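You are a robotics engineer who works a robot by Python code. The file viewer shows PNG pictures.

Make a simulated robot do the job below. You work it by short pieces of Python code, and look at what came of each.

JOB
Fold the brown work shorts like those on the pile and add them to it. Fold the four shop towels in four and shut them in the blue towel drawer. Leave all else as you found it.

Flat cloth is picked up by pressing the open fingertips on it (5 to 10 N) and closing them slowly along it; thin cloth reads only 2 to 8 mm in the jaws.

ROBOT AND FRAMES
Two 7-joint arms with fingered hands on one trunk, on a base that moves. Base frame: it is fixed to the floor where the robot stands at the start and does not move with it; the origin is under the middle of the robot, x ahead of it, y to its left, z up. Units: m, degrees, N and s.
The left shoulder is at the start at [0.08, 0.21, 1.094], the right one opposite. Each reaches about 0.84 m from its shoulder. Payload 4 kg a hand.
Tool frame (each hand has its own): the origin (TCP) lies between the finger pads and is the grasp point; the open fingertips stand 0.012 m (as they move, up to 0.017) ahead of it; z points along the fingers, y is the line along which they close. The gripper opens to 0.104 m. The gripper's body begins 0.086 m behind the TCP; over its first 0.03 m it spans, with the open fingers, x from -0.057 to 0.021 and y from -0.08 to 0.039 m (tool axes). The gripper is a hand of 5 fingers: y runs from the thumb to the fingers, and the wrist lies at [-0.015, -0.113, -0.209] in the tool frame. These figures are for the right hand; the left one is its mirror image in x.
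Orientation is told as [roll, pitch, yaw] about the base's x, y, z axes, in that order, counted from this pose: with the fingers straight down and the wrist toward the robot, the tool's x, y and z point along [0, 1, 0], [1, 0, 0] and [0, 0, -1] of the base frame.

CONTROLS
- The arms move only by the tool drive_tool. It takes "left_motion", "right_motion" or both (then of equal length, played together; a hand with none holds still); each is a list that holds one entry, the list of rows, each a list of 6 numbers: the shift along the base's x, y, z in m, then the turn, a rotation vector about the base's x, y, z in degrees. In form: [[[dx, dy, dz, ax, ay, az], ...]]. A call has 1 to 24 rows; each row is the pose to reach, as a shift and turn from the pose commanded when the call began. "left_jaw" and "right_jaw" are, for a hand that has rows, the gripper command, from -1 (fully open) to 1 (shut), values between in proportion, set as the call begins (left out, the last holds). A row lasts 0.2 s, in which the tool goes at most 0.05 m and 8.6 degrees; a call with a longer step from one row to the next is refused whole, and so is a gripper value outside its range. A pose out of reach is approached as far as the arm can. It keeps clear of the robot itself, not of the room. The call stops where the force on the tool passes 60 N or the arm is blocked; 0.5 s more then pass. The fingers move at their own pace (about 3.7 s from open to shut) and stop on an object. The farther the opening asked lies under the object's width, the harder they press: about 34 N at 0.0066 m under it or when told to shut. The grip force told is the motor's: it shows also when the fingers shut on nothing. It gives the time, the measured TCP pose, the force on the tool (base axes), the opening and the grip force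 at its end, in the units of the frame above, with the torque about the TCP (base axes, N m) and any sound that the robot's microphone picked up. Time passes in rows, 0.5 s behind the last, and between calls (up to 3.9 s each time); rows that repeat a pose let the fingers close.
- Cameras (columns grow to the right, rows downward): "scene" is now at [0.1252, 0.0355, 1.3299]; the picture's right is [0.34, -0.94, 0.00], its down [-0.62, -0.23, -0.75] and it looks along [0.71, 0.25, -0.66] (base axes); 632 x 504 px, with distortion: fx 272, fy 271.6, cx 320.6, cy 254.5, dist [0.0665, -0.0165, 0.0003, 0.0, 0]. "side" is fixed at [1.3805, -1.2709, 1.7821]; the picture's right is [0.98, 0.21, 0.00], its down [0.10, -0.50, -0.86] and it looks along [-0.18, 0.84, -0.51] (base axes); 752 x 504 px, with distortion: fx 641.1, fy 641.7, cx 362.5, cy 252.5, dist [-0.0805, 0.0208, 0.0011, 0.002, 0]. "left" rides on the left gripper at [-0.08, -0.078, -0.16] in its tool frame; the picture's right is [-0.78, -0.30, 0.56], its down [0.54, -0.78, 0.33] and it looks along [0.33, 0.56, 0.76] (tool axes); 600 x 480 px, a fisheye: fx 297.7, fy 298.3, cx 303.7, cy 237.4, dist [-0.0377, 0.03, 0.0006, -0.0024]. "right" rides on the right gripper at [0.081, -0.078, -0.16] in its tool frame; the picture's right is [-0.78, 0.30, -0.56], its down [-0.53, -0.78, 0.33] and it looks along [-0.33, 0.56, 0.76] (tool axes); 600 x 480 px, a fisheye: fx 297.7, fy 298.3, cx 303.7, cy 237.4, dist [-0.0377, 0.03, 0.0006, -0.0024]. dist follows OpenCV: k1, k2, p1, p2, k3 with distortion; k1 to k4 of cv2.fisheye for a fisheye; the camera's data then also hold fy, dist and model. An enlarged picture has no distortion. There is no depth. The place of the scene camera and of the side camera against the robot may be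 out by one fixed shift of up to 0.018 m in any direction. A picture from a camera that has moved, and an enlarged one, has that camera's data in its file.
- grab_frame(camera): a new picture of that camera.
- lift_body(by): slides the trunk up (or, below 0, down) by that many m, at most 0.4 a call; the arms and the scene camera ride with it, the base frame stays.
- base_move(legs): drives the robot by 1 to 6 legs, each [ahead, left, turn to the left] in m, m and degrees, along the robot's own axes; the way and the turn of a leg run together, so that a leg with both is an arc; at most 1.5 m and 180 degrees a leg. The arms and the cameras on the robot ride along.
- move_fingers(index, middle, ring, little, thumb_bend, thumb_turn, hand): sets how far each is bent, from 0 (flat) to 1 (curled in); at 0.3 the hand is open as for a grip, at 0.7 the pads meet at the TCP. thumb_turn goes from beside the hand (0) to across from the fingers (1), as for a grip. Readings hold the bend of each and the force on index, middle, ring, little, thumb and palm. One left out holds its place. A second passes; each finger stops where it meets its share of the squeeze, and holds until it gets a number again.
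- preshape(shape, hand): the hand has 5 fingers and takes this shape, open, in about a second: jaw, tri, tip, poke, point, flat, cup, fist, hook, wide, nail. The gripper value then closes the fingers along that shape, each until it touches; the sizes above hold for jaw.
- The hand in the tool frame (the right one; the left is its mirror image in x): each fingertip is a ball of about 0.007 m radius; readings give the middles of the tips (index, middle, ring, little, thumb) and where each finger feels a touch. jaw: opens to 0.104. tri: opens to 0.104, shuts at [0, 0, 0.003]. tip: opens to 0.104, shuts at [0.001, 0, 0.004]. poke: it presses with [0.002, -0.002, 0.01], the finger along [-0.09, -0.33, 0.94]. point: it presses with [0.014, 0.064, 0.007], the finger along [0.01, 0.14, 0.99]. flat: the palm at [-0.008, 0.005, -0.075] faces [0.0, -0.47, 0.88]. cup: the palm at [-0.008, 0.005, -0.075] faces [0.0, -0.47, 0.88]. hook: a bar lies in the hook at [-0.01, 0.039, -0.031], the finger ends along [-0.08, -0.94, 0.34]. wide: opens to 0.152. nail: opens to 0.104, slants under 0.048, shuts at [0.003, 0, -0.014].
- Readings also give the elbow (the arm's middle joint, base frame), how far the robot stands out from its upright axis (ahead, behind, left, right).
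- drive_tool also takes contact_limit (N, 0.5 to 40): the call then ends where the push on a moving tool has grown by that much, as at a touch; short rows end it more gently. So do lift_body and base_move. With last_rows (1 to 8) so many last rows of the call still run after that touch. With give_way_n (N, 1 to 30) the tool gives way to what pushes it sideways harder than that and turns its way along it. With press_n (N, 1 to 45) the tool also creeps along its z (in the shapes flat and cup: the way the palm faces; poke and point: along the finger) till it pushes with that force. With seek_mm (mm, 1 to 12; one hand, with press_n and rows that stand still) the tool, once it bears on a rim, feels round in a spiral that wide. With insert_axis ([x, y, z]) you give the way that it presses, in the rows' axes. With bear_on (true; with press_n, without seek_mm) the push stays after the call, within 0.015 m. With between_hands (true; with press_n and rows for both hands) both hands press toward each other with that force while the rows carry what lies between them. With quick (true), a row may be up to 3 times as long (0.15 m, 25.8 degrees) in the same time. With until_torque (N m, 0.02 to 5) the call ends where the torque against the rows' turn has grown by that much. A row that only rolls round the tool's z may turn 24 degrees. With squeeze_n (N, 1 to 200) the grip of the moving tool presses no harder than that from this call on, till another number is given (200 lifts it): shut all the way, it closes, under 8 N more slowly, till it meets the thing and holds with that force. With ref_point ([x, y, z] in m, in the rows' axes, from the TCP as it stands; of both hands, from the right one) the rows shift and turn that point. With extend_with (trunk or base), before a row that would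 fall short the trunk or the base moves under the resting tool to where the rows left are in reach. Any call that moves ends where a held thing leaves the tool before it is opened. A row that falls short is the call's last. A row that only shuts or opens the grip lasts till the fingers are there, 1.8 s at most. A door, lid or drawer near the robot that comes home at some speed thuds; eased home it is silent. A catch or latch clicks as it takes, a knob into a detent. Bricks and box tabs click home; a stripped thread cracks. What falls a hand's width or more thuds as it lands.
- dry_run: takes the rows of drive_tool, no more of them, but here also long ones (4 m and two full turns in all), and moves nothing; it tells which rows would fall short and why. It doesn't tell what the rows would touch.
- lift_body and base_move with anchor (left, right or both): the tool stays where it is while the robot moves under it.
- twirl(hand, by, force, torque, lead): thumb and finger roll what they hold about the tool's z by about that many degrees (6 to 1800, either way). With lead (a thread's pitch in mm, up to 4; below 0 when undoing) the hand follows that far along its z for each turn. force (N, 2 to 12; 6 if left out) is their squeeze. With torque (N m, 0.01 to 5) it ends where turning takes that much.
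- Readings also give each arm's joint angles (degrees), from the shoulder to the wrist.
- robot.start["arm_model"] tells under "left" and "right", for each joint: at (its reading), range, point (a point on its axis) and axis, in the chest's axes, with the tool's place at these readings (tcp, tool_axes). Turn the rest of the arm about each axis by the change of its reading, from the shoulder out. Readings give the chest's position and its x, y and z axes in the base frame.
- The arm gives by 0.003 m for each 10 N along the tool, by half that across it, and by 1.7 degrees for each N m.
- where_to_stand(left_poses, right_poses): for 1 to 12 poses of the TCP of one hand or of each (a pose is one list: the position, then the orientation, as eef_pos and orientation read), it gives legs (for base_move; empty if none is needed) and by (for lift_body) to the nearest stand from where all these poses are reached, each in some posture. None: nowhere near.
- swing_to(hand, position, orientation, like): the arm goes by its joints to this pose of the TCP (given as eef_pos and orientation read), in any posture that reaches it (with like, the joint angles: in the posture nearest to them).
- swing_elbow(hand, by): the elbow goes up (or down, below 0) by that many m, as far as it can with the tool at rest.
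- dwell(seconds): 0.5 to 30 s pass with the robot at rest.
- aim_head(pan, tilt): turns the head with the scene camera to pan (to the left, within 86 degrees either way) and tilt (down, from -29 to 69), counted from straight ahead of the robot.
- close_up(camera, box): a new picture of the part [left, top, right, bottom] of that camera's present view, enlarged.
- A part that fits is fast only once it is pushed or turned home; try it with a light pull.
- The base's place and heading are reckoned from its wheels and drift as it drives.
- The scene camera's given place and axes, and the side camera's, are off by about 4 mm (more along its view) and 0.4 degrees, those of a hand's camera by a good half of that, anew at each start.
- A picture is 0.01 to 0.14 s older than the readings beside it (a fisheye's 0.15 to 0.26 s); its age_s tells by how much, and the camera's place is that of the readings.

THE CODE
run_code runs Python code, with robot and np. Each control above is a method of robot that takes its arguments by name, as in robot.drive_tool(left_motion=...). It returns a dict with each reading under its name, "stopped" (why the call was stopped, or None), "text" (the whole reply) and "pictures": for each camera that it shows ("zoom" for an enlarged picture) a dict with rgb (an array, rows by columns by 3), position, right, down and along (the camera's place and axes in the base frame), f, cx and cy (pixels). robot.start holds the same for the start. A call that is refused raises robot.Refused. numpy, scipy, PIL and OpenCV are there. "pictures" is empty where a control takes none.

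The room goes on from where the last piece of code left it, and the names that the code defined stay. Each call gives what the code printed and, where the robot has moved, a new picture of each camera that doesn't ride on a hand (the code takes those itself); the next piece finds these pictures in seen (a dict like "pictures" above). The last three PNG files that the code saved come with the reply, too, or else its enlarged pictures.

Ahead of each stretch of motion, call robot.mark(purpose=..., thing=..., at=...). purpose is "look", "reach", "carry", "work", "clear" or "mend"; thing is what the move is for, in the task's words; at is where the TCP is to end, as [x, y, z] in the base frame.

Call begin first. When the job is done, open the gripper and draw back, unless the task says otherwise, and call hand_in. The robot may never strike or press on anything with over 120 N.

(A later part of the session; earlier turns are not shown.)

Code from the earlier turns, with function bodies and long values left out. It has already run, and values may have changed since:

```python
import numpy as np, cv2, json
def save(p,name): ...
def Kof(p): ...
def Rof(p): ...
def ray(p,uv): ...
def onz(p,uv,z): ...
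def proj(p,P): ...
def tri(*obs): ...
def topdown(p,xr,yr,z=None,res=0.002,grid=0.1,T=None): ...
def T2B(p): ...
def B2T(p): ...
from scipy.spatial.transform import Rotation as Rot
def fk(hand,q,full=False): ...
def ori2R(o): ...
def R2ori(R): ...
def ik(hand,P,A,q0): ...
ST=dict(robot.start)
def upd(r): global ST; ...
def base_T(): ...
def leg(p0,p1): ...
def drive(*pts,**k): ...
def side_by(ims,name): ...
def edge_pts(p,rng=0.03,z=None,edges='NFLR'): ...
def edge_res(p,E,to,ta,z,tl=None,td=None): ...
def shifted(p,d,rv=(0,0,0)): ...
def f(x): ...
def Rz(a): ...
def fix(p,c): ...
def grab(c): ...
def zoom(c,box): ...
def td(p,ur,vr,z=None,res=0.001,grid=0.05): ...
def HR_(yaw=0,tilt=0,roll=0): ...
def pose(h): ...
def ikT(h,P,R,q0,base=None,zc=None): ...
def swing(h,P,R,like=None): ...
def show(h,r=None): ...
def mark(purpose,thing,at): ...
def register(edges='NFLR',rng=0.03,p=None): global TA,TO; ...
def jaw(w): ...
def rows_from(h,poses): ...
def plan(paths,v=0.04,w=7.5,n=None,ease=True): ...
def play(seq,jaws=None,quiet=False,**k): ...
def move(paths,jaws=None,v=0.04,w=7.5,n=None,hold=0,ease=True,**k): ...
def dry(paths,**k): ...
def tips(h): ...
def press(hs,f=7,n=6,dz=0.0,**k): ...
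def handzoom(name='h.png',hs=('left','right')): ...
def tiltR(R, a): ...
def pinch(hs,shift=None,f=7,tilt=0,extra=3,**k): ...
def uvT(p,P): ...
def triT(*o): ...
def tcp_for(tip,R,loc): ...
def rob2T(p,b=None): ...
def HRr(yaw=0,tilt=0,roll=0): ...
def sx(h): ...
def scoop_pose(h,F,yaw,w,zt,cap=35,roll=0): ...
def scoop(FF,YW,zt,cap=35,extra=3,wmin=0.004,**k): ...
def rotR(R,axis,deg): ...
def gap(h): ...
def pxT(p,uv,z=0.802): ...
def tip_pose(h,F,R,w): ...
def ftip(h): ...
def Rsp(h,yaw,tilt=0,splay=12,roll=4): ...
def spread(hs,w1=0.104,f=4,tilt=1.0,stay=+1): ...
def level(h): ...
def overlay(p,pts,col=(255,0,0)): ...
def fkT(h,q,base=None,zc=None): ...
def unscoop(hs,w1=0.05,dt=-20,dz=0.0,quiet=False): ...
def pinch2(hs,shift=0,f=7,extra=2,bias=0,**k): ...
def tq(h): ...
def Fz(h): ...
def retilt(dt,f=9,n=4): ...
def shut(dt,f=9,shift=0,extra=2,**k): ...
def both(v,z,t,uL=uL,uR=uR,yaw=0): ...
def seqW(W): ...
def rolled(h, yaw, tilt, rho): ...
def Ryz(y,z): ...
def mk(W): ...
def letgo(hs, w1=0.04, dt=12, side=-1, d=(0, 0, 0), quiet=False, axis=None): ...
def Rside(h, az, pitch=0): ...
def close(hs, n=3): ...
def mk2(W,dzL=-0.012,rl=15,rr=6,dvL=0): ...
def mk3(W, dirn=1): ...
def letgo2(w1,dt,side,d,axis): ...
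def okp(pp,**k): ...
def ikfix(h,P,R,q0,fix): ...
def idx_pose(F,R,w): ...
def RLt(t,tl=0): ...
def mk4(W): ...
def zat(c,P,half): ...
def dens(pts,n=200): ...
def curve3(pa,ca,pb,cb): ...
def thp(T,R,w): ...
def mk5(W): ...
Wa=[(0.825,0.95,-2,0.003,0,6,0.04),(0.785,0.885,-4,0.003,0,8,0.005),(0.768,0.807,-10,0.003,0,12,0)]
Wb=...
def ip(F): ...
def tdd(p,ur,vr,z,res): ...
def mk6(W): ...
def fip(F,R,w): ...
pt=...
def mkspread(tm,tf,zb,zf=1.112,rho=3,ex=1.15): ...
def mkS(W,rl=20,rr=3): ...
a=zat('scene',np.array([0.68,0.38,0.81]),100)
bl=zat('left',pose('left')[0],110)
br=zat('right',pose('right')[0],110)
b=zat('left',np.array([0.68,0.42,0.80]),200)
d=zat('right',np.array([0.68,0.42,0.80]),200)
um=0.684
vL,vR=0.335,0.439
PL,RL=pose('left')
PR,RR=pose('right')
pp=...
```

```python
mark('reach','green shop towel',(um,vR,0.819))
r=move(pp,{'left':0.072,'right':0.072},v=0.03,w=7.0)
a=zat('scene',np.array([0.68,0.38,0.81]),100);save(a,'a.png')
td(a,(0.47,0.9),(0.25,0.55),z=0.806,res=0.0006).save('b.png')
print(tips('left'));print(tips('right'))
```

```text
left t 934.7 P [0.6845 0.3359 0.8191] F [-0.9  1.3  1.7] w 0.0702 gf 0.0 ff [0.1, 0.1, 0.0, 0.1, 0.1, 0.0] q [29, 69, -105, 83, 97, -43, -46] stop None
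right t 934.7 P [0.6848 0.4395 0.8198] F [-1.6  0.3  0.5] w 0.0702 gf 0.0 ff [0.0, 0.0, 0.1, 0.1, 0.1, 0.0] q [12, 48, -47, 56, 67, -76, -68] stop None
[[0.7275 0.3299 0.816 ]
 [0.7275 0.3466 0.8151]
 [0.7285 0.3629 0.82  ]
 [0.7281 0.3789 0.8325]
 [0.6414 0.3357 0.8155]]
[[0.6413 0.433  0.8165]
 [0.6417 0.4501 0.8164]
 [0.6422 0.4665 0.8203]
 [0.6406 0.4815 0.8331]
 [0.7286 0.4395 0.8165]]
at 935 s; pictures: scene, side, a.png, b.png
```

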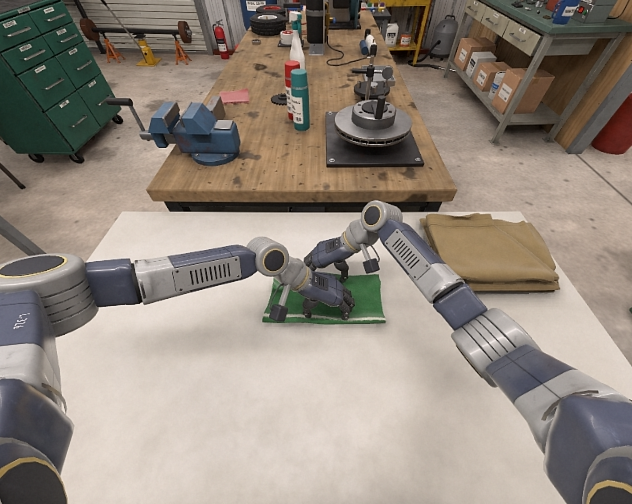

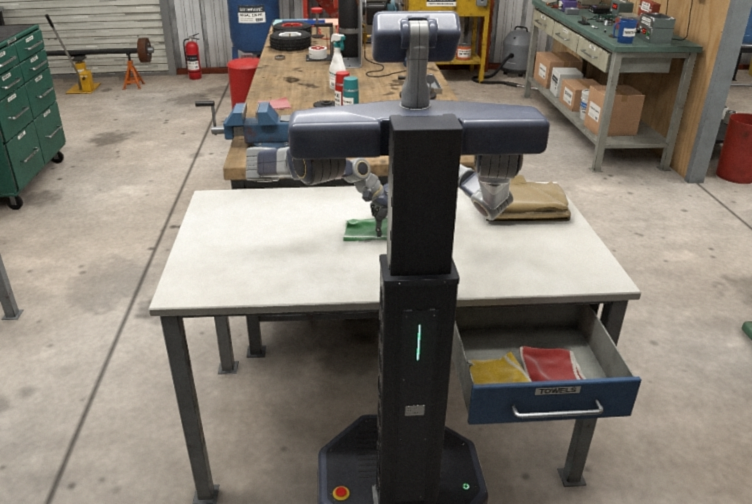

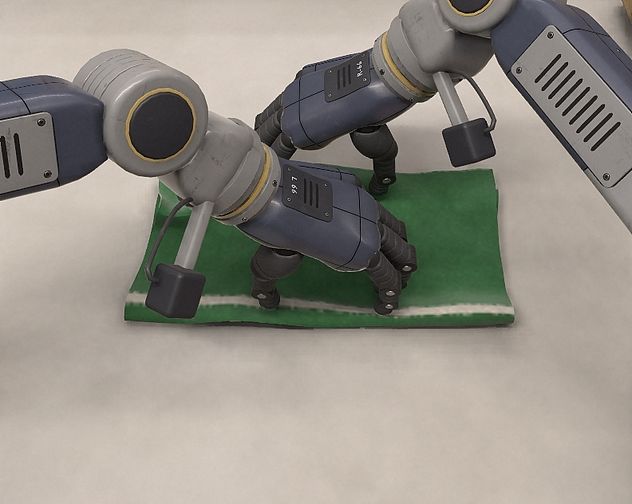

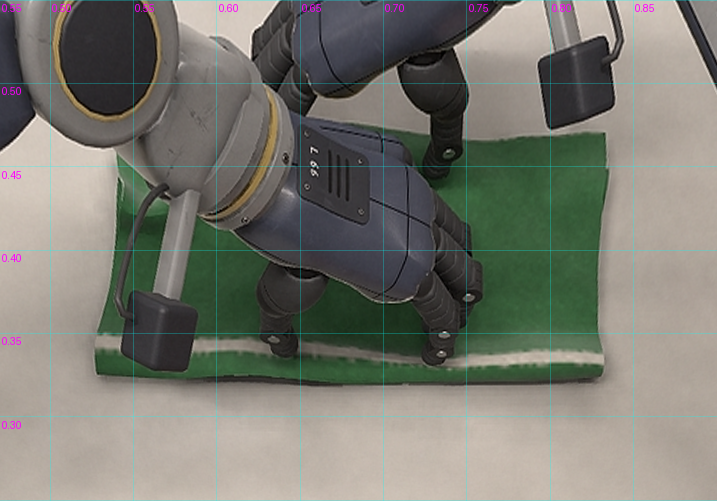

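```python
mark('work','green shop towel',(um,vR,0.812))
hs=['left','right']
r=press(hs,9,n=6,dz=-0.004)
r=shut({'left':0,'right':-1},9)
a=zat('scene',np.array([0.68,0.38,0.81]),100);save(a,'a.png')
bl=zat('left',pose('left')[0],110);br=zat('right',pose('right')[0],110);side_by([bl,br],'b.png')
```

```text
left t 936.4 P [0.6851 0.3351 0.8123] F [-0.8 -0.1 11.2] w 0.071 gf 0.1 ff [0.0, 0.0, 0.0, 0.1, 0.0, 0.0] q [29, 68, -105, 82, 97, -42, -47] stop None
right t 936.4 P [0.684  0.4401 0.8125] F [ 0.  -0.5 10.1] w 0.0723 gf 0.2 ff [0.1, 0.0, 0.1, 0.1, 0.0, 0.1] q [11, 48, -47, 54, 67, -75, -69] stop None
left t 940.0 P [0.6852 0.3356 0.8133] F [-1.5 -0.1 10.2] w 0.0 gf 24.0 ff [0.0, 0.0, 0.0, 0.1, 0.1, 0.0] q [29, 68, -105, 82, 97, -43, -47] stop None
right t 940.0 P [0.6841 0.44   0.8136] F [-0.2 -0.3  9.4] w 0.0031 gf 0.1 ff [0.1, 0.0, 0.0, 0.1, 0.1, 0.1] q [10, 48, -47, 54, 66, -76, -68] stop None
{'left': (0.0185, 0.0199), 'right': (0.0251, 0.0197)}
at 941 s; pictures: scene, side, a.png, b.png
```

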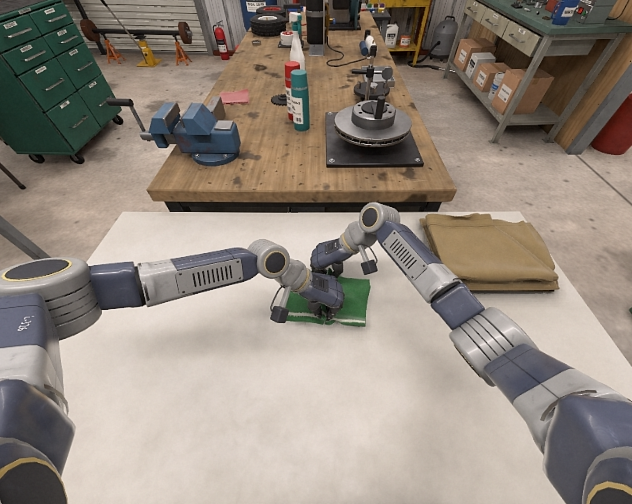

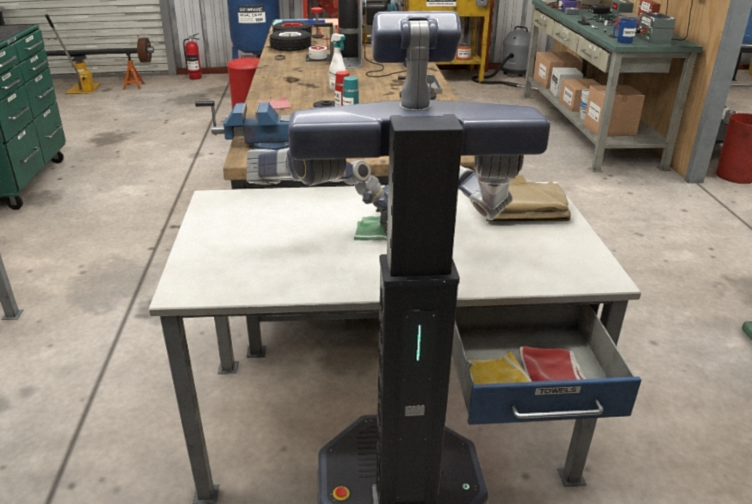

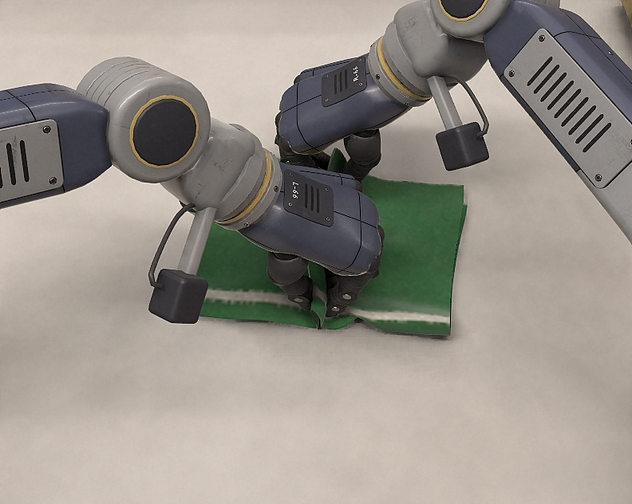

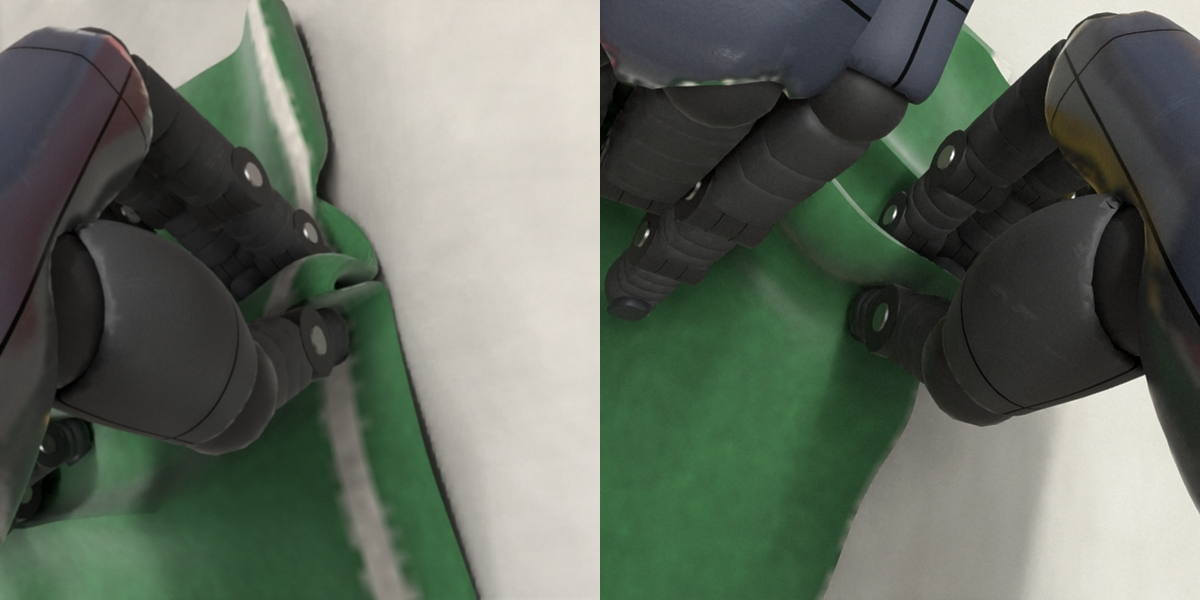

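```python
show('left');show('right')
if ST['right_gripper_force']<10 or ST['left_gripper_force']<10: close(hs,n=1)
PL,RL=pose('left');PR,RR=pose('right')
pp={'left':[(PL+[0,0,0.03],RL),(PL+[0,-0.03,0.15],HR_(-90,0))],'right':[(PR+[0,0,0.03],RR),(PR+[0,-0.03,0.15],HR_(90,0))]}
o=okp(pp);print(o)
if o[0]:
    mark('work','green shop towel',tuple(pp['right'][-1][0]))
    r=move(pp,v=0.02)
    a=zat('scene',np.array([0.68,0.36,0.89]),100);save(a,'a.png')
    bl=grab('left');br=grab('right');side_by([bl,br],'b.png');print(gap('left'),gap('right'))
```

```text
left t 940.0 P [0.6852 0.3356 0.8133] F [-1.5 -0.1 10.2] w 0.0 gf 24.0 ff [0.0, 0.0, 0.0, 0.1, 0.1, 0.0] q [29, 68, -105, 82, 97, -43, -47] stop None
right t 940.0 P [0.6841 0.44   0.8136] F [-0.2 -0.3  9.4] w 0.0031 gf 0.1 ff [0.1, 0.0, 0.0, 0.1, 0.1, 0.1] q [10, 48, -47, 54, 66, -76, -68] stop None
left t 941.7 P [0.6855 0.3357 0.8126] F [-1.5 -0.2  8. ] w 0.0 gf 33.9 ff [0.0, 0.0, 0.0, 0.0, 0.1, 0.0] q [29, 67, -105, 82, 97, -43, -47] stop None
left (0.0134, 0.014)
right t 941.7 P [0.6844 0.4399 0.8132] F [ 2.4 -0.4  9.2] w 0.0 gf 33.7 ff [0.0, 0.0, 0.0, 0.0, 0.1, 0.1] q [11, 48, -47, 54, 66, -76, -68] stop None
right (0.0151, 0.0113)
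(True, 'every row is in reach')
left t 944.3 P [0.6844 0.3053 0.9589] F [-1.6  0.3 -1.7] w 0.0 gf 33.5 ff [0.1, 0.0, 0.0, 0.1, 0.1, 0.0] q [32, 85, -95, 100, 101, -53, -29] stop None
right t 944.3 P [0.6841 0.4093 0.9586] F [-2.7  0.2 -1.3] w 0.0 gf 33.9 ff [0.1, 0.0, 0.0, 0.0, 0.1, 0.0] q [14, 54, -43, 75, 68, -92, -49] stop None
(0.0143, 0.0138) (0.0138, 0.0108)
at 948 s; pictures: scene, side, a.png, b.png
```

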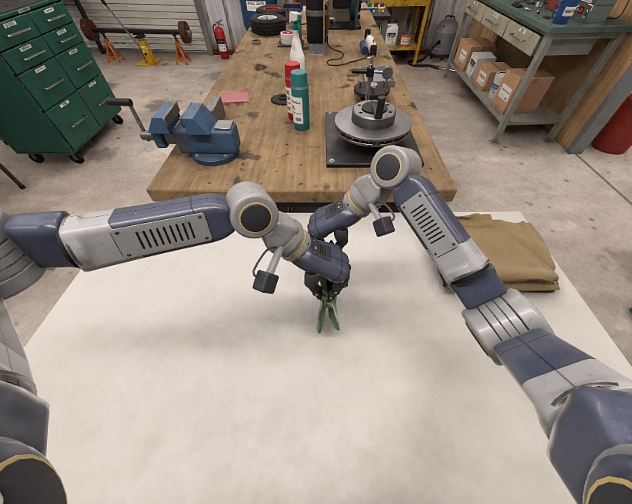

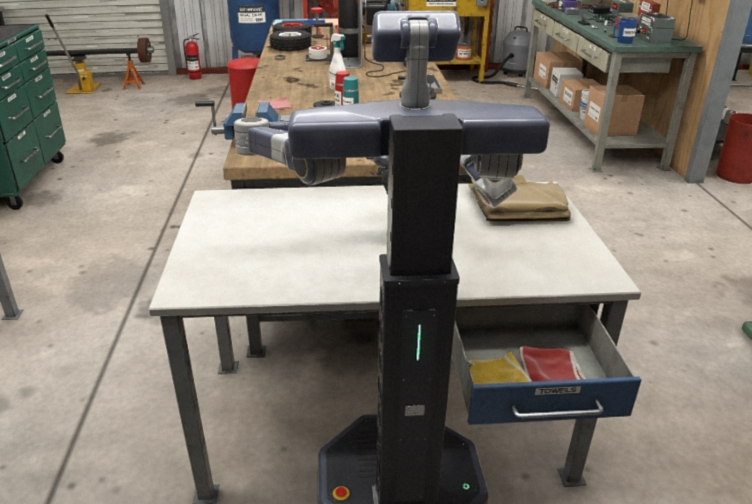

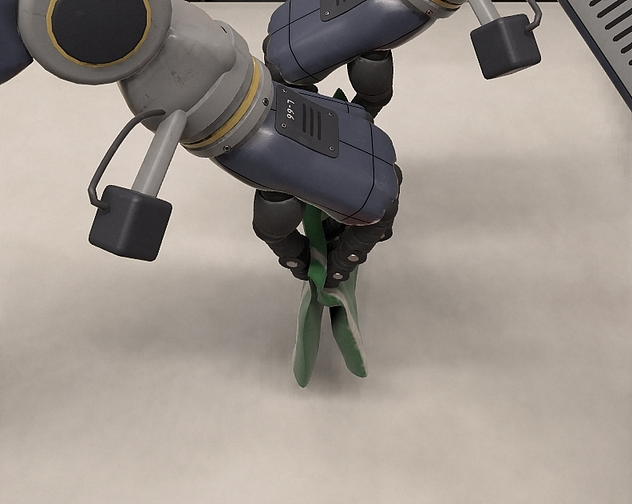

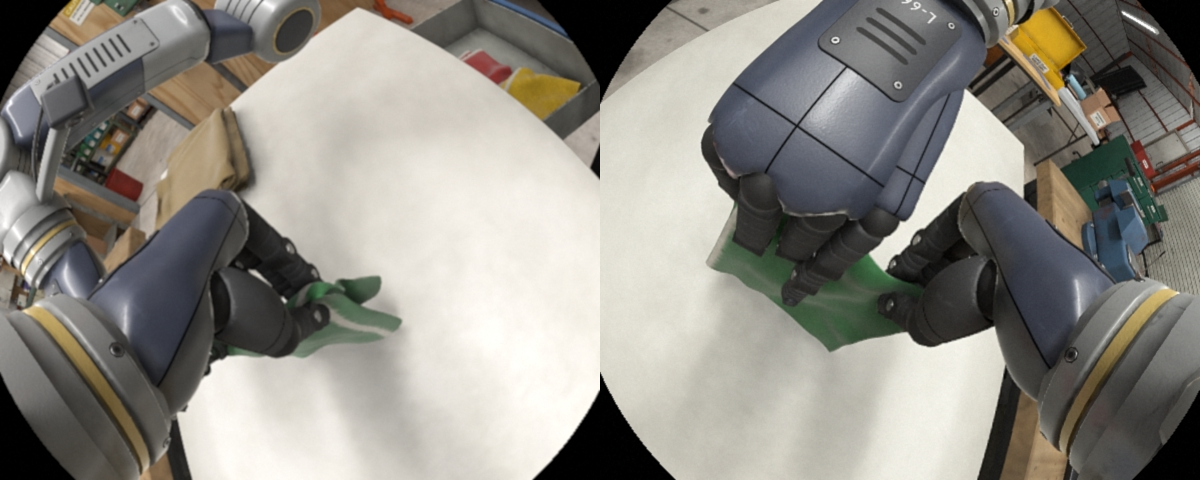

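```python
mark('carry','green shop towel',(1.15,-0.07,0.96))
r=drive((0.68,-0.49,90),(1.14,-0.575,90))
print(base_T());show('left');show('right')
```

```text
base [[-0.392, -0.005, -0.452], [-0.085, -0.46, 0.0]] [ 1.1444 -0.577  89.9515] None
[ 1.1444 -0.577  89.9515]
left t 953.4 P [ 1.1562 -0.174   0.9587] F [-0.1  1.6  0. ] w 0.0 gf 33.6 ff [0.0, 0.0, 0.0, 0.0, 0.1, 0.0] q [32, 84, -95, 99, 101, -53, -29] stop None
right t 953.4 P [ 1.1567 -0.0703  0.9588] F [ 0.3 -0.2  0. ] w 0.0 gf 34.1 ff [0.0, 0.1, 0.1, 0.0, 0.0, 0.0] q [14, 55, -43, 75, 68, -92, -49] stop None
at 954 s; pictures: scene, side
```

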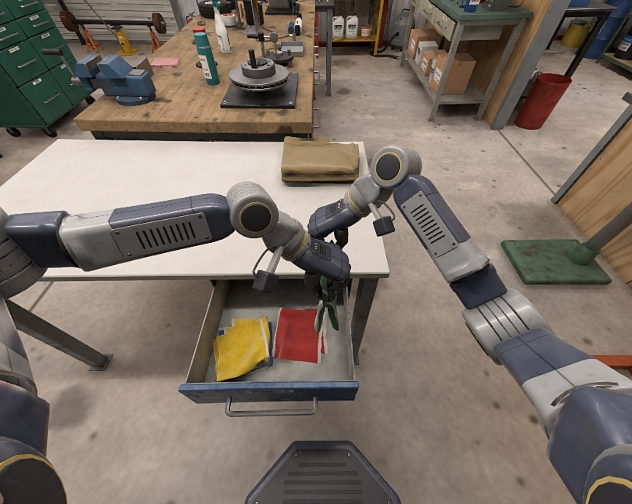

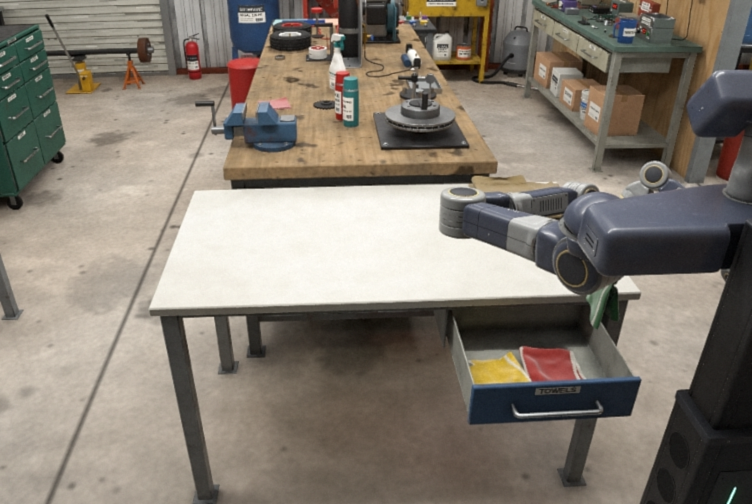

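```python
register();print(base_T());show('left');show('right')
a=zat('scene',np.array([1.02,-0.12,0.68]),115);save(a,'a.png')
side_by([td(a,(0.78,1.3),(-0.33,0.05),z=0.735,res=0.0008),td(a,(0.78,1.3),(-0.33,0.05),z=0.64,res=0.0008)],'b.png')
c=zat('side',np.array([1.06,-0.12,0.72]),110);save(c,'c.png')
print(Wa);print(Wb)
```

```text
reg [ 0.0027 -0.0076] 0.21275136795289382 {'N': 27, 'F': 32, 'L': 14, 'R': 25} 0.0013174516963799787
reg [ 0.0006 -0.0002] 0.04044014317548129 {'N': 26, 'F': 32, 'L': 15, 'R': 19} 0.0011076059632800783
[ 1.141  -0.5736 89.6983]
left t 953.4 P [ 1.1546 -0.1707  0.9587] F [-0.1  1.6  0. ] w 0.0 gf 33.6 ff [0.0, 0.0, 0.0, 0.0, 0.1, 0.0] q [32, 84, -95, 99, 101, -53, -29] stop None
right t 953.4 P [ 1.1555 -0.067   0.9588] F [ 0.3 -0.2  0. ] w 0.0 gf 34.1 ff [0.0, 0.1, 0.1, 0.0, 0.0, 0.0] q [14, 55, -43, 75, 68, -92, -49] stop None
[(0.825, 0.95, -2, 0.003, 0, 6, 0.04), (0.785, 0.885, -4, 0.003, 0, 8, 0.005), (0.768, 0.807, -10, 0.003, 0, 12, 0)]
[(0.825, 0.797, -14, 0.003, 0, 14, 0), (0.872, 0.775, -16, 0.003, 0, 16, 0), (0.912, 0.73, -18, 0.003, 0, 18, 0), (0.947, 0.688, -20, 0.003, 0, 20, 0), (0.968, 0.663, -20, 0.003, 0, 20, 0)]
at 962 s; pictures: a.png, b.png, c.png
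```

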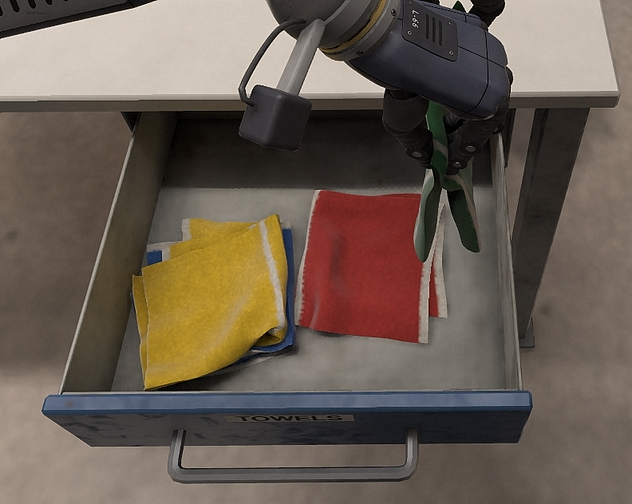

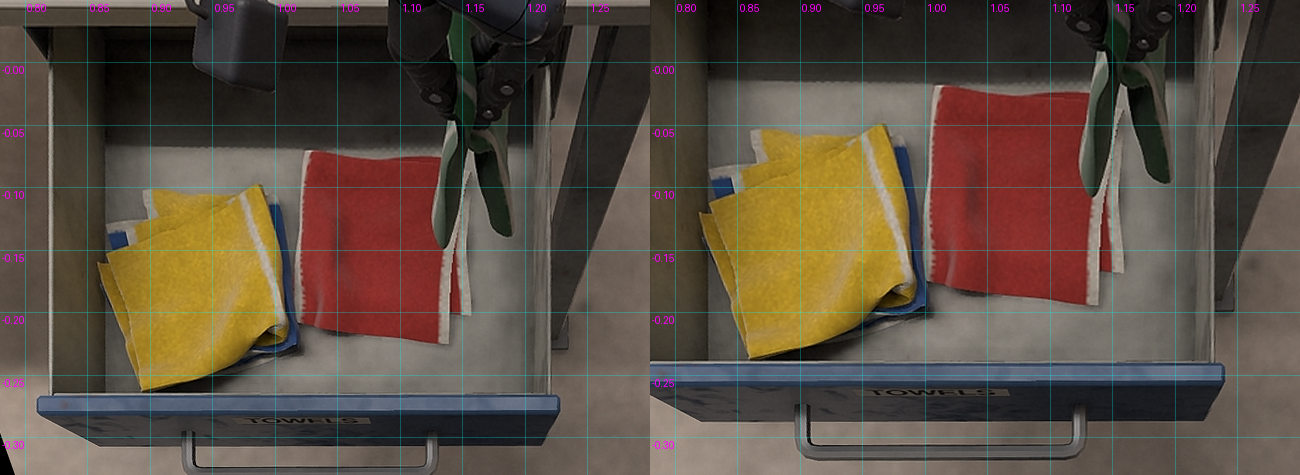

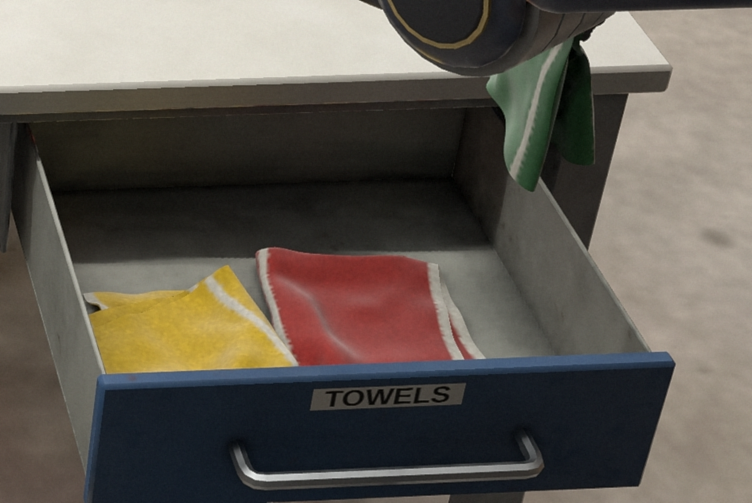

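```python
vN_,vF_=-0.187,-0.083
Wa2=[(1.215,0.945,4,0.001,0,-3,0.01),(1.257,0.885,8,0.001,0,-5,0.002),(1.272,0.809,12,0.001,0,-10,0)]
Wb2=[(1.214,0.799,14,0.001,0,-14,0),(1.167,0.777,16,0.001,0,-16,0),(1.126,0.733,17,0.001,0,-18,0),(1.087,0.692,18,0.001,0,-20,0),(1.048,0.667,18,0.001,0,-20,0)]
print(okp(mk3(Wa2)));print(okp(mk3(Wa2+Wb2)))
for h in hs: print([ikT(h,*w,ST[h+'_joint angles'])[0::3] for w in mk3(Wa2+Wb2)[h][2::5]])
```

```text
(True, 'every row is in reach')
(True, 'every row is in reach')
[(array([  17.,   59., -103.,   80.,   91.,  -30.,  -40.]), array([ 0.84, -0.25,  1.07])), (array([  58.,   36., -102.,   58.,  110.,  -57., -108.]), array([ 0.77, -0.41,  0.98]))]
[(array([ 29.,  41., -52.,  71.,  57., -88., -69.]), array([ 1.46, -0.34,  0.98])), (array([-28.,  55., -49.,  10.,  62., -53., -63.]), array([ 1.26, -0.28,  1.03]))]
at 968 s; pictures: scene, side
```

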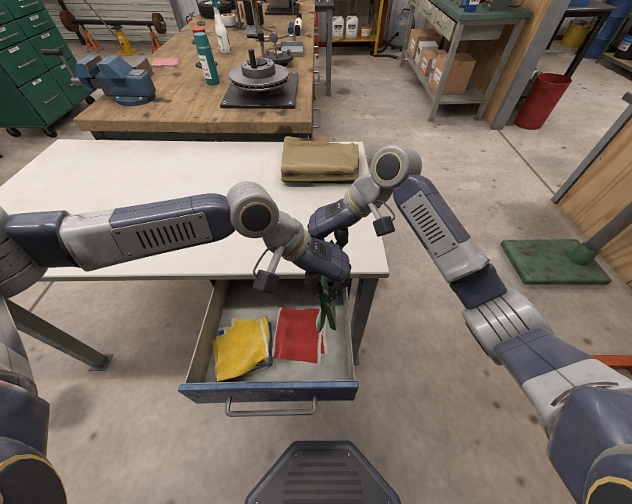

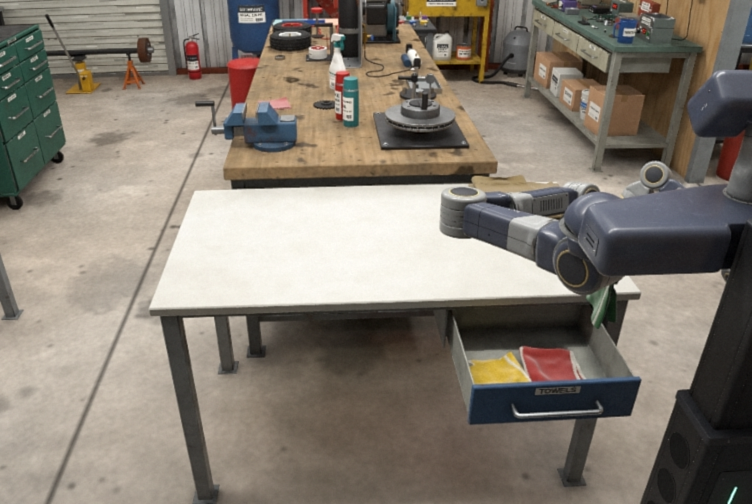

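```python
print(okp(mk3(Wa2+Wb2+[(1.02,0.655,20,0.001,0,-20,0)])))
mark('carry','green shop towel',(1.273,vF_,0.809))
r=move(mk3(Wa2),v=0.03)
a=zat('scene',np.array([1.2,-0.14,0.76]),85);save(a,'a.png')
c=zat('side',np.array([1.2,-0.14,0.75]),90);save(c,'b.png')
bl=grab('left');br=grab('right');side_by([bl,br],'c.png')
```

```text
(False, 'right hand would fall short: row 14, 15 (row 14: joint 4 at its end (1 is at the shoulder); short by 0.006 m and 0.0 degrees; the last pose is in reach with the trunk moved by -0.3 m; with extend_with the robot looks for a place f')
left t 973.3 P [ 1.2703 -0.1863  0.809 ] F [-0.2  2.8 -0.9] w 0.0 gf 34.5 ff [0.0, 0.1, 0.0, 0.1, 0.0, 0.0] q [18, 60, -104, 80, 92, -29, -40] stop None
right t 973.3 P [ 1.2715 -0.0833  0.8081] F [ 0.4 -2.2 -1. ] w 0.0 gf 33.9 ff [0.0, 0.1, 0.1, 0.1, 0.0, 0.1] q [29, 40, -51, 72, 55, -89, -69] stop None
at 974 s; pictures: scene, side, a.png, b.png, c.png
```

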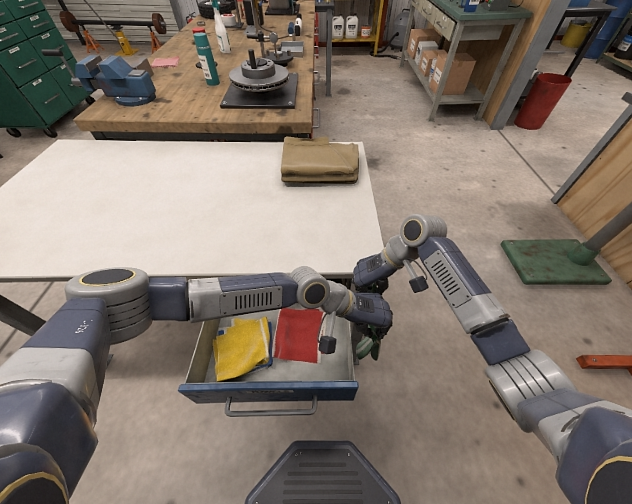

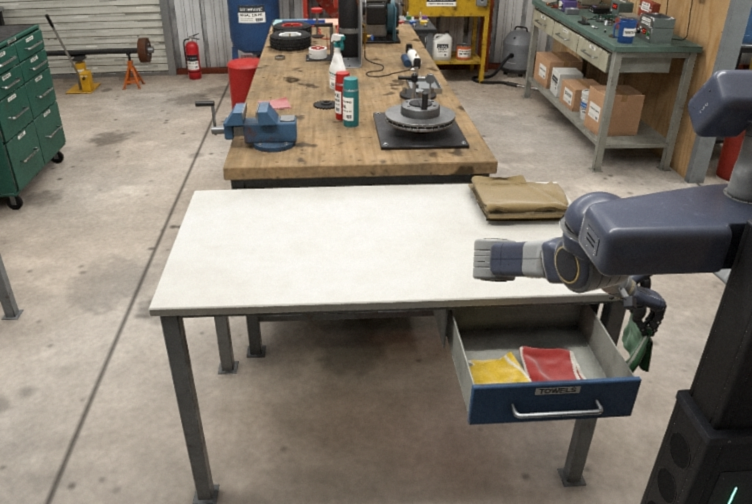

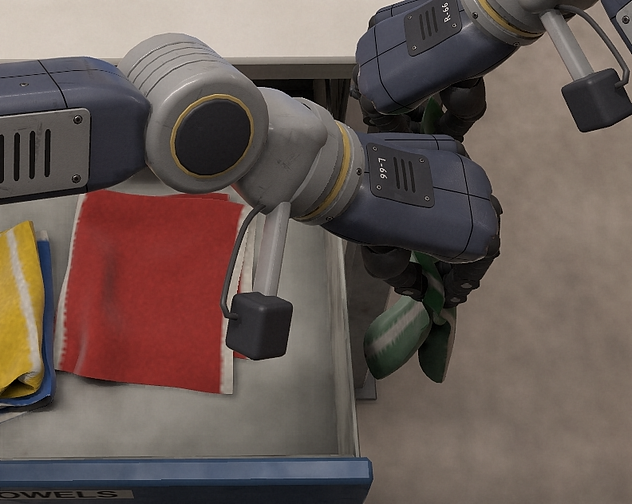

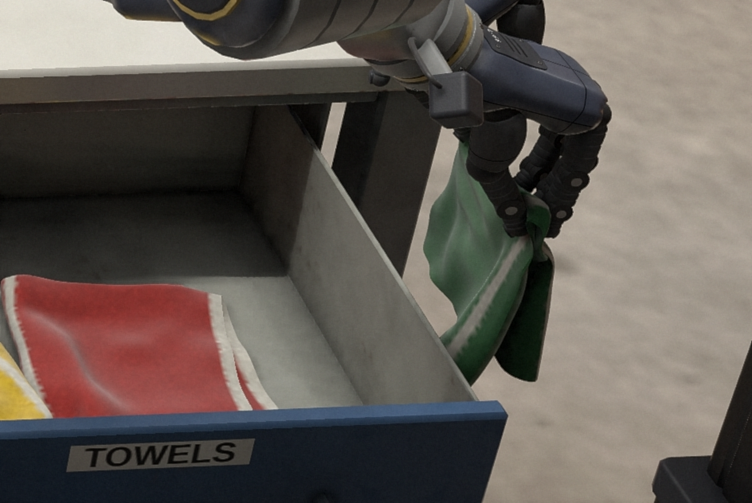

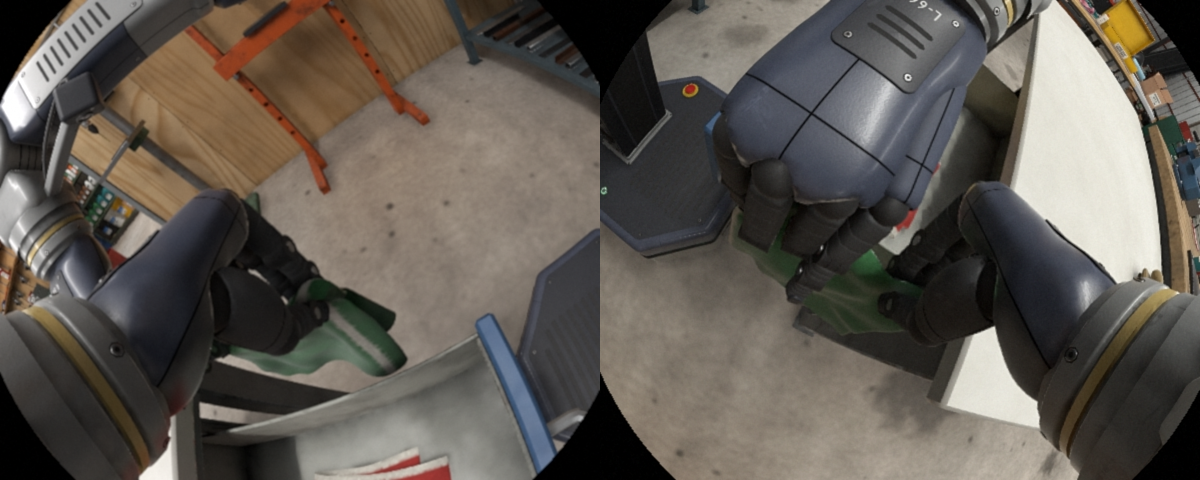

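```python
pp=mk3(Wb2)
pt={h:pp[h]+[(pp[h][-1][0]+[-0.03,0,0.014],Rot.from_rotvec([0,np.radians(14),0]).as_matrix()@pp[h][-1][1])] for h in hs}
o=okp(pt);print(o)
if o[0]:
    mark('carry','green shop towel',tuple(pp['right'][-1][0]))
    r=move(pp,v=0.022)
    a=zat('scene',np.array([1.08,-0.14,0.68]),85);save(a,'a.png')
    c=zat('side',np.array([1.1,-0.14,0.70]),80);save(c,'b.png')
    bl=grab('left');br=grab('right');side_by([bl,br],'c.png')
```

```text
Traceback (most recent call last):
  File "code348", line 2, in <module>
    pt={h:pp[h]+[(pp[h][-1][0]+[-0.03,0,0.014],Rot.from_rotvec([0,np.radians(14),0]).as_matrix()@pp[h][-1][1])] for h in hs}
                  ~~~~~~~~~~~~^~~~~~~~~~~~~~~~
TypeError: can only concatenate tuple (not "list") to tuple
at 974 s; pictures: none, as the robot has not moved
```

```python
pp=mk3(Wb2)
pt={h:pp[h]+[(np.array(pp[h][-1][0])+[-0.03,0,0.014],Rot.from_rotvec([0,np.radians(14),0]).as_matrix()@pp[h][-1][1])] for h in hs}
o=okp(pt);print(o)
if o[0]:
    mark('carry','green shop towel',tuple(pp['right'][-1][0]))
    r=move(pp,v=0.022)
    a=zat('scene',np.array([1.08,-0.14,0.68]),85);save(a,'a.png')
    c=zat('side',np.array([1.1,-0.14,0.70]),80);save(c,'b.png')
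    bl=grab('left');br=grab('right');side_by([bl,br],'c.png')
```

```text
(True, 'every row is in reach')
left t 977.6 P [ 1.0481 -0.1877  0.6674] F [-0.6  4.4 -0.7] w 0.0 gf 33.7 ff [0.0, 0.0, 0.1, 0.0, 0.1, 0.0] q [58, 39, -106, 60, 114, -54, -108] stop None
right t 977.6 P [ 1.0472 -0.0836  0.6673] F [-1.2 -2.   0.1] w 0.0 gf 33.9 ff [0.0, 0.0, 0.0, 0.0, 0.0, 0.0] q [-26, 54, -48, 14, 59, -54, -61] stop None
at 978 s; pictures: scene, side, a.png, b.png, c.png
```

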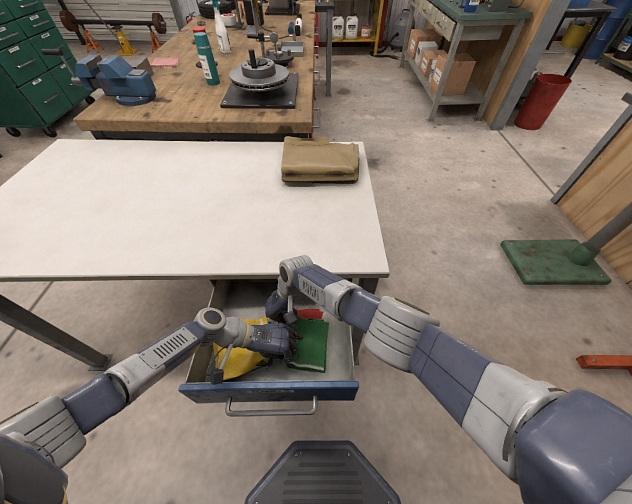

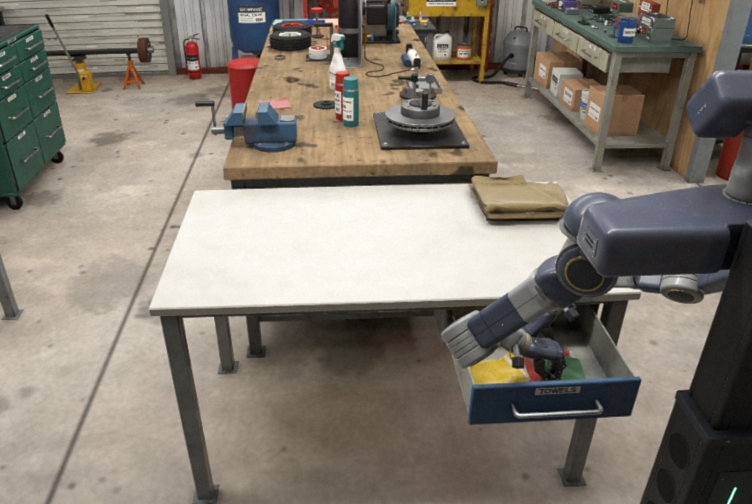

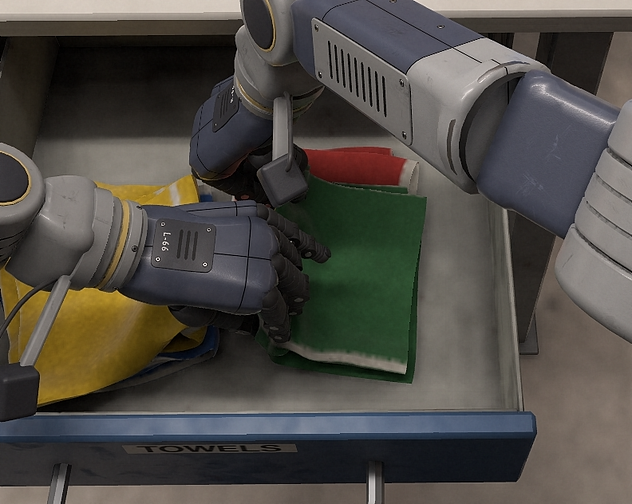

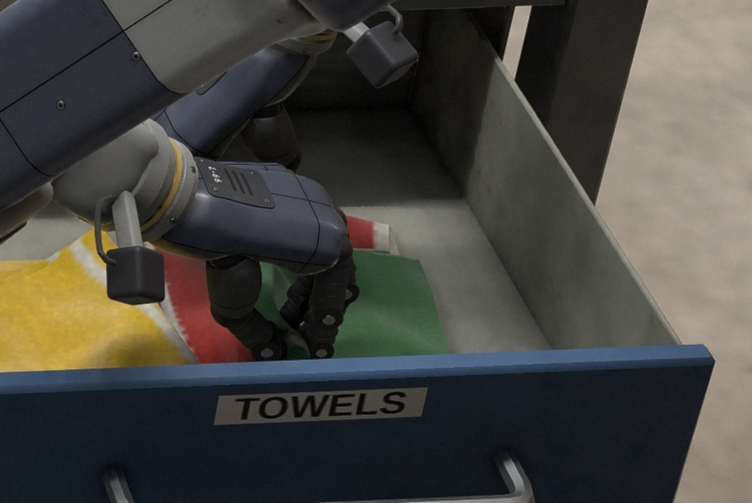

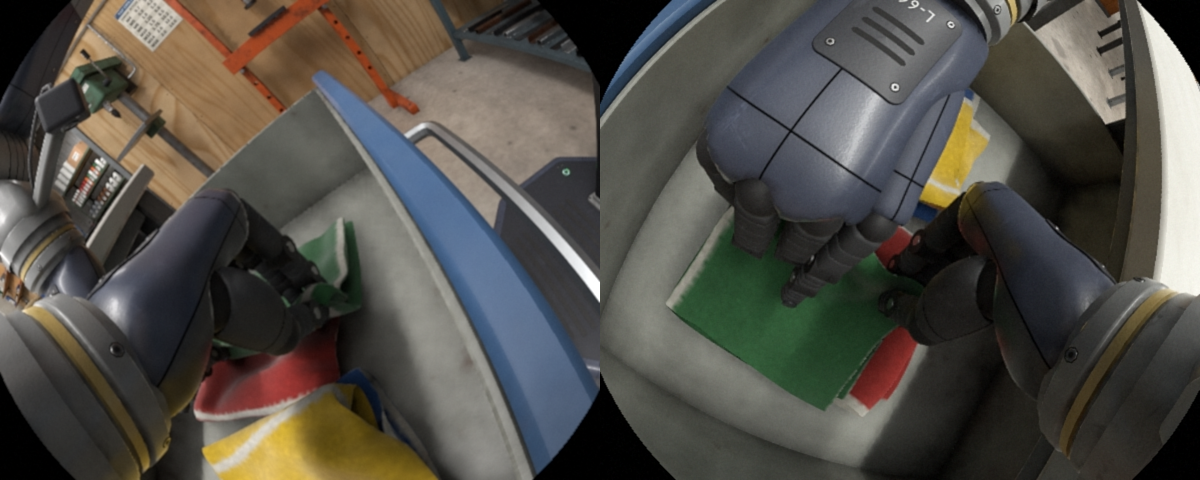

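```python
seq=letgo2({'left':0.04,'right':0.04},{'left':18,'right':18},{'left':1,'right':-1},{'left':(-0.01,0,0.011),'right':(-0.01,0,0.011)},(0,1,0))
rr=robot.dry_run(**{h+'_motion':[rows_from(h,seq[h])] for h in seq});print(rr['text'][:200])
if 'every row is in reach' in rr['text']:
    mark('clear','green shop towel',tuple(seq['right'][-1][0]))
    r=play(seq,{'left':0.04,'right':0.04})
    a=zat('scene',np.array([1.06,-0.14,0.68]),75);save(a,'a.png')
    c=zat('side',np.array([1.06,-0.14,0.69]),60);save(c,'b.png')
    bl=zat('left',pose('left')[0],130);br=zat('right',pose('right')[0],130);side_by([bl,br],'c.png')
```

```text
every row is in reach
left fingertips at the last pose, as now bent (base frame): [[1.577, 0.037, 0.676], [1.57, 0.052, 0.675], [1.564, 0.067, 0.679], [1.596, 0.094, 0.691], [1.562, 0.038, 0.677]]
rig
left t 980.4 P [ 1.0194 -0.1877  0.6798] F [-1.2  1.5 -1.1] w 0.0403 gf 0.1 ff [0.0, 0.0, 0.0, 0.1, 0.1, 0.0] q [55, 52, -118, 74, 98, -41, -79] stop None
right t 980.4 P [ 1.0192 -0.0829  0.6798] F [-1.3  1.7  0. ] w 0.0421 gf 0.1 ff [0.0, 0.1, 0.0, 0.0, 0.1, 0.0] q [-19, 47, -40, 25, 67, -51, -74] stop None
at 980 s; pictures: scene, side, a.png, b.png, c.png
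```

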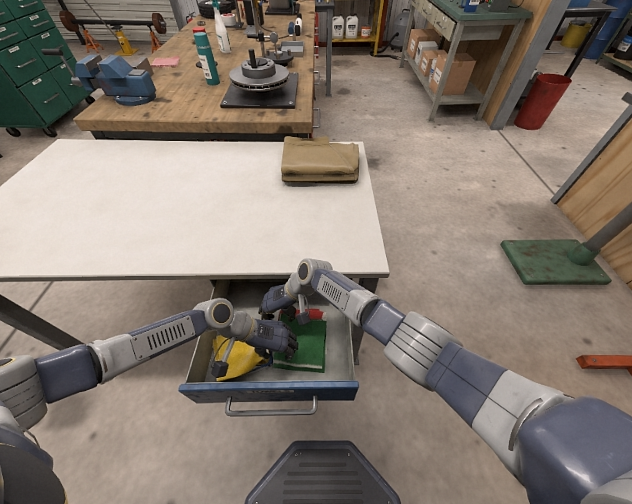

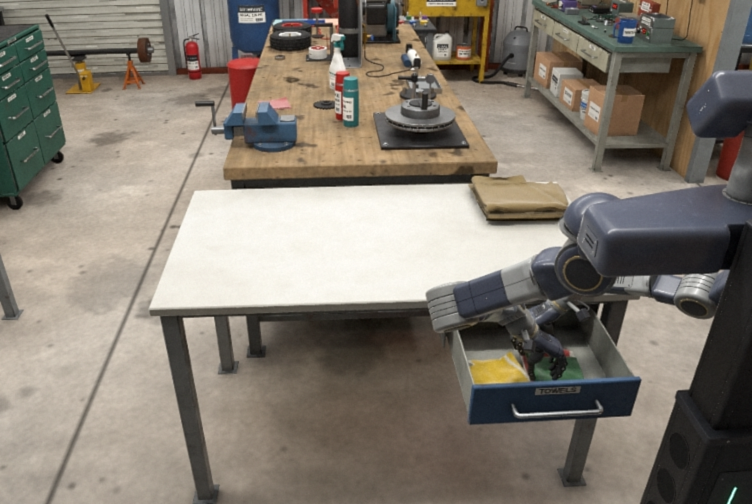

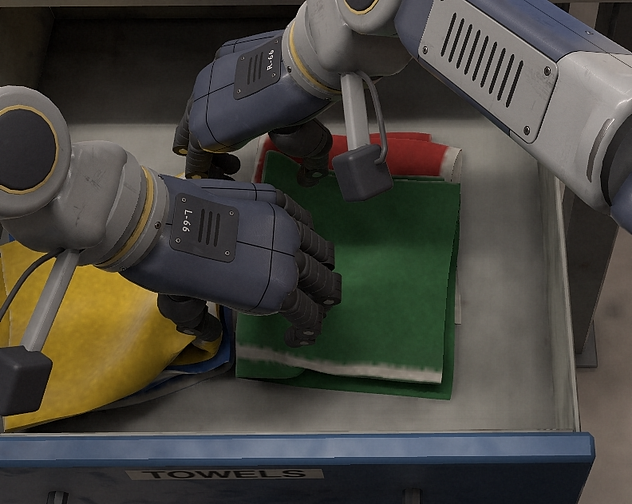

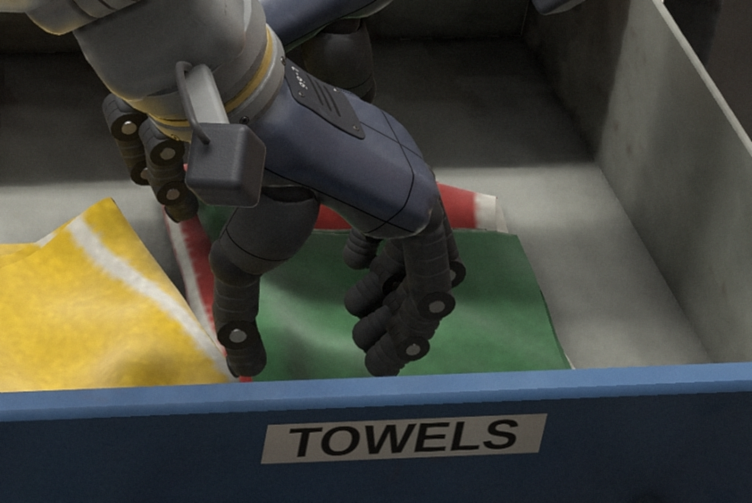

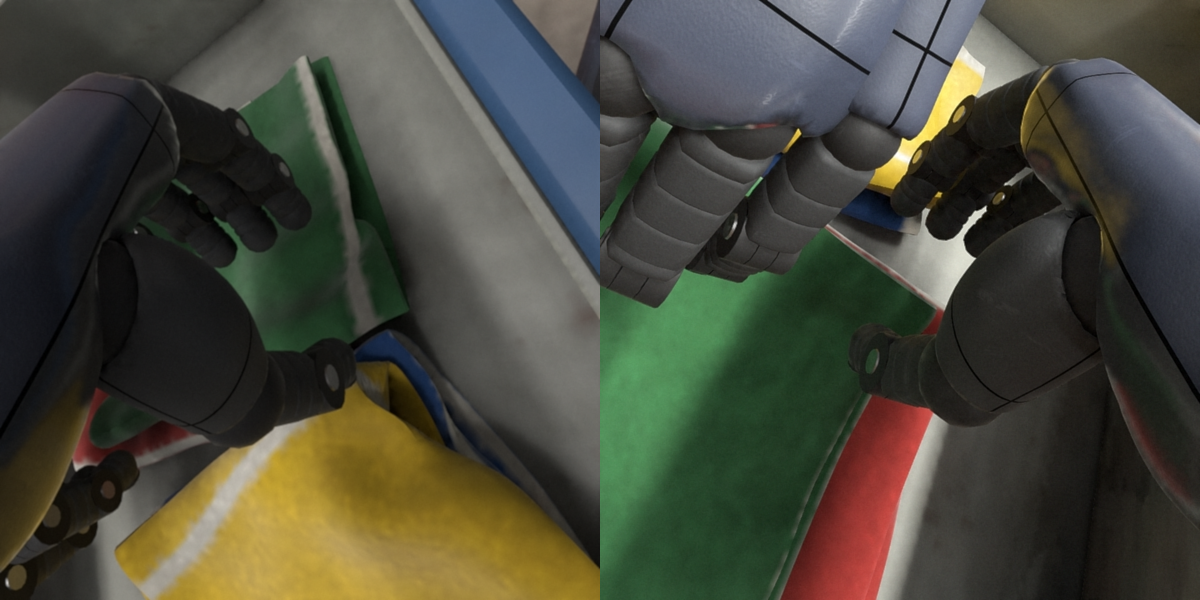

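```python
PL,RL=pose('left');PR,RR=pose('right')
pp={'left':[(PL+[0,0,0.05],RL),((1.01,-0.215,0.80),HR_(-75,3)),((1.0,-0.30,0.825),HR_(-40,10)),((1.0,-0.365,0.79),HR_(-12,16))],
    'right':[(PR+[0,0,0.05],RR),((1.05,-0.095,0.81),HR_(85,0)),((1.2,-0.14,0.89),HR_(60,5)),((1.36,-0.2,0.92),HR_(30,10))]}
print(okp(pp))
for tl in (10,20,30,45):
    pl={'left':pp['left']+[((1.018,-0.36,0.70),HR_(0,tl)),((1.018,-0.345,0.668),HR_(0,tl)),((1.018,-0.2,0.668),HR_(0,tl)),((1.018,-0.045,0.668),HR_(0,tl))]}
    print(tl,okp(pl),[ikT('left',*w,ST['left_joint angles'])[0] for w in pl['left'][-3::2]])
```

```text
(True, 'every row is in reach')
10 (True, 'every row is in reach') [array([  26.,   31., -145.,   90.,  162.,   95.,  -57.]), array([ 41.,  13., -69.,  68., -20., -34.,  45.])]
20 (True, 'every row is in reach') [array([   8.,   27., -145.,   80.,  162.,  107.,  -41.]), array([  54.,   22., -101.,   67.,  137.,   33.,  -94.])]
30 (True, 'every row is in reach') [array([  -4.,   21., -145.,   67.,  162.,  113.,  -30.]), array([ 65.,  11., -98.,  62.,  96.,  26., -71.])]
45 (True, 'every row is in reach') [array([ -10.,   12., -145.,   44.,  157.,  113.,  -20.]), array([  48.,   18., -105.,   48.,   82.,   50.,  -38.])]
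at 980 s; pictures: scene, side
```

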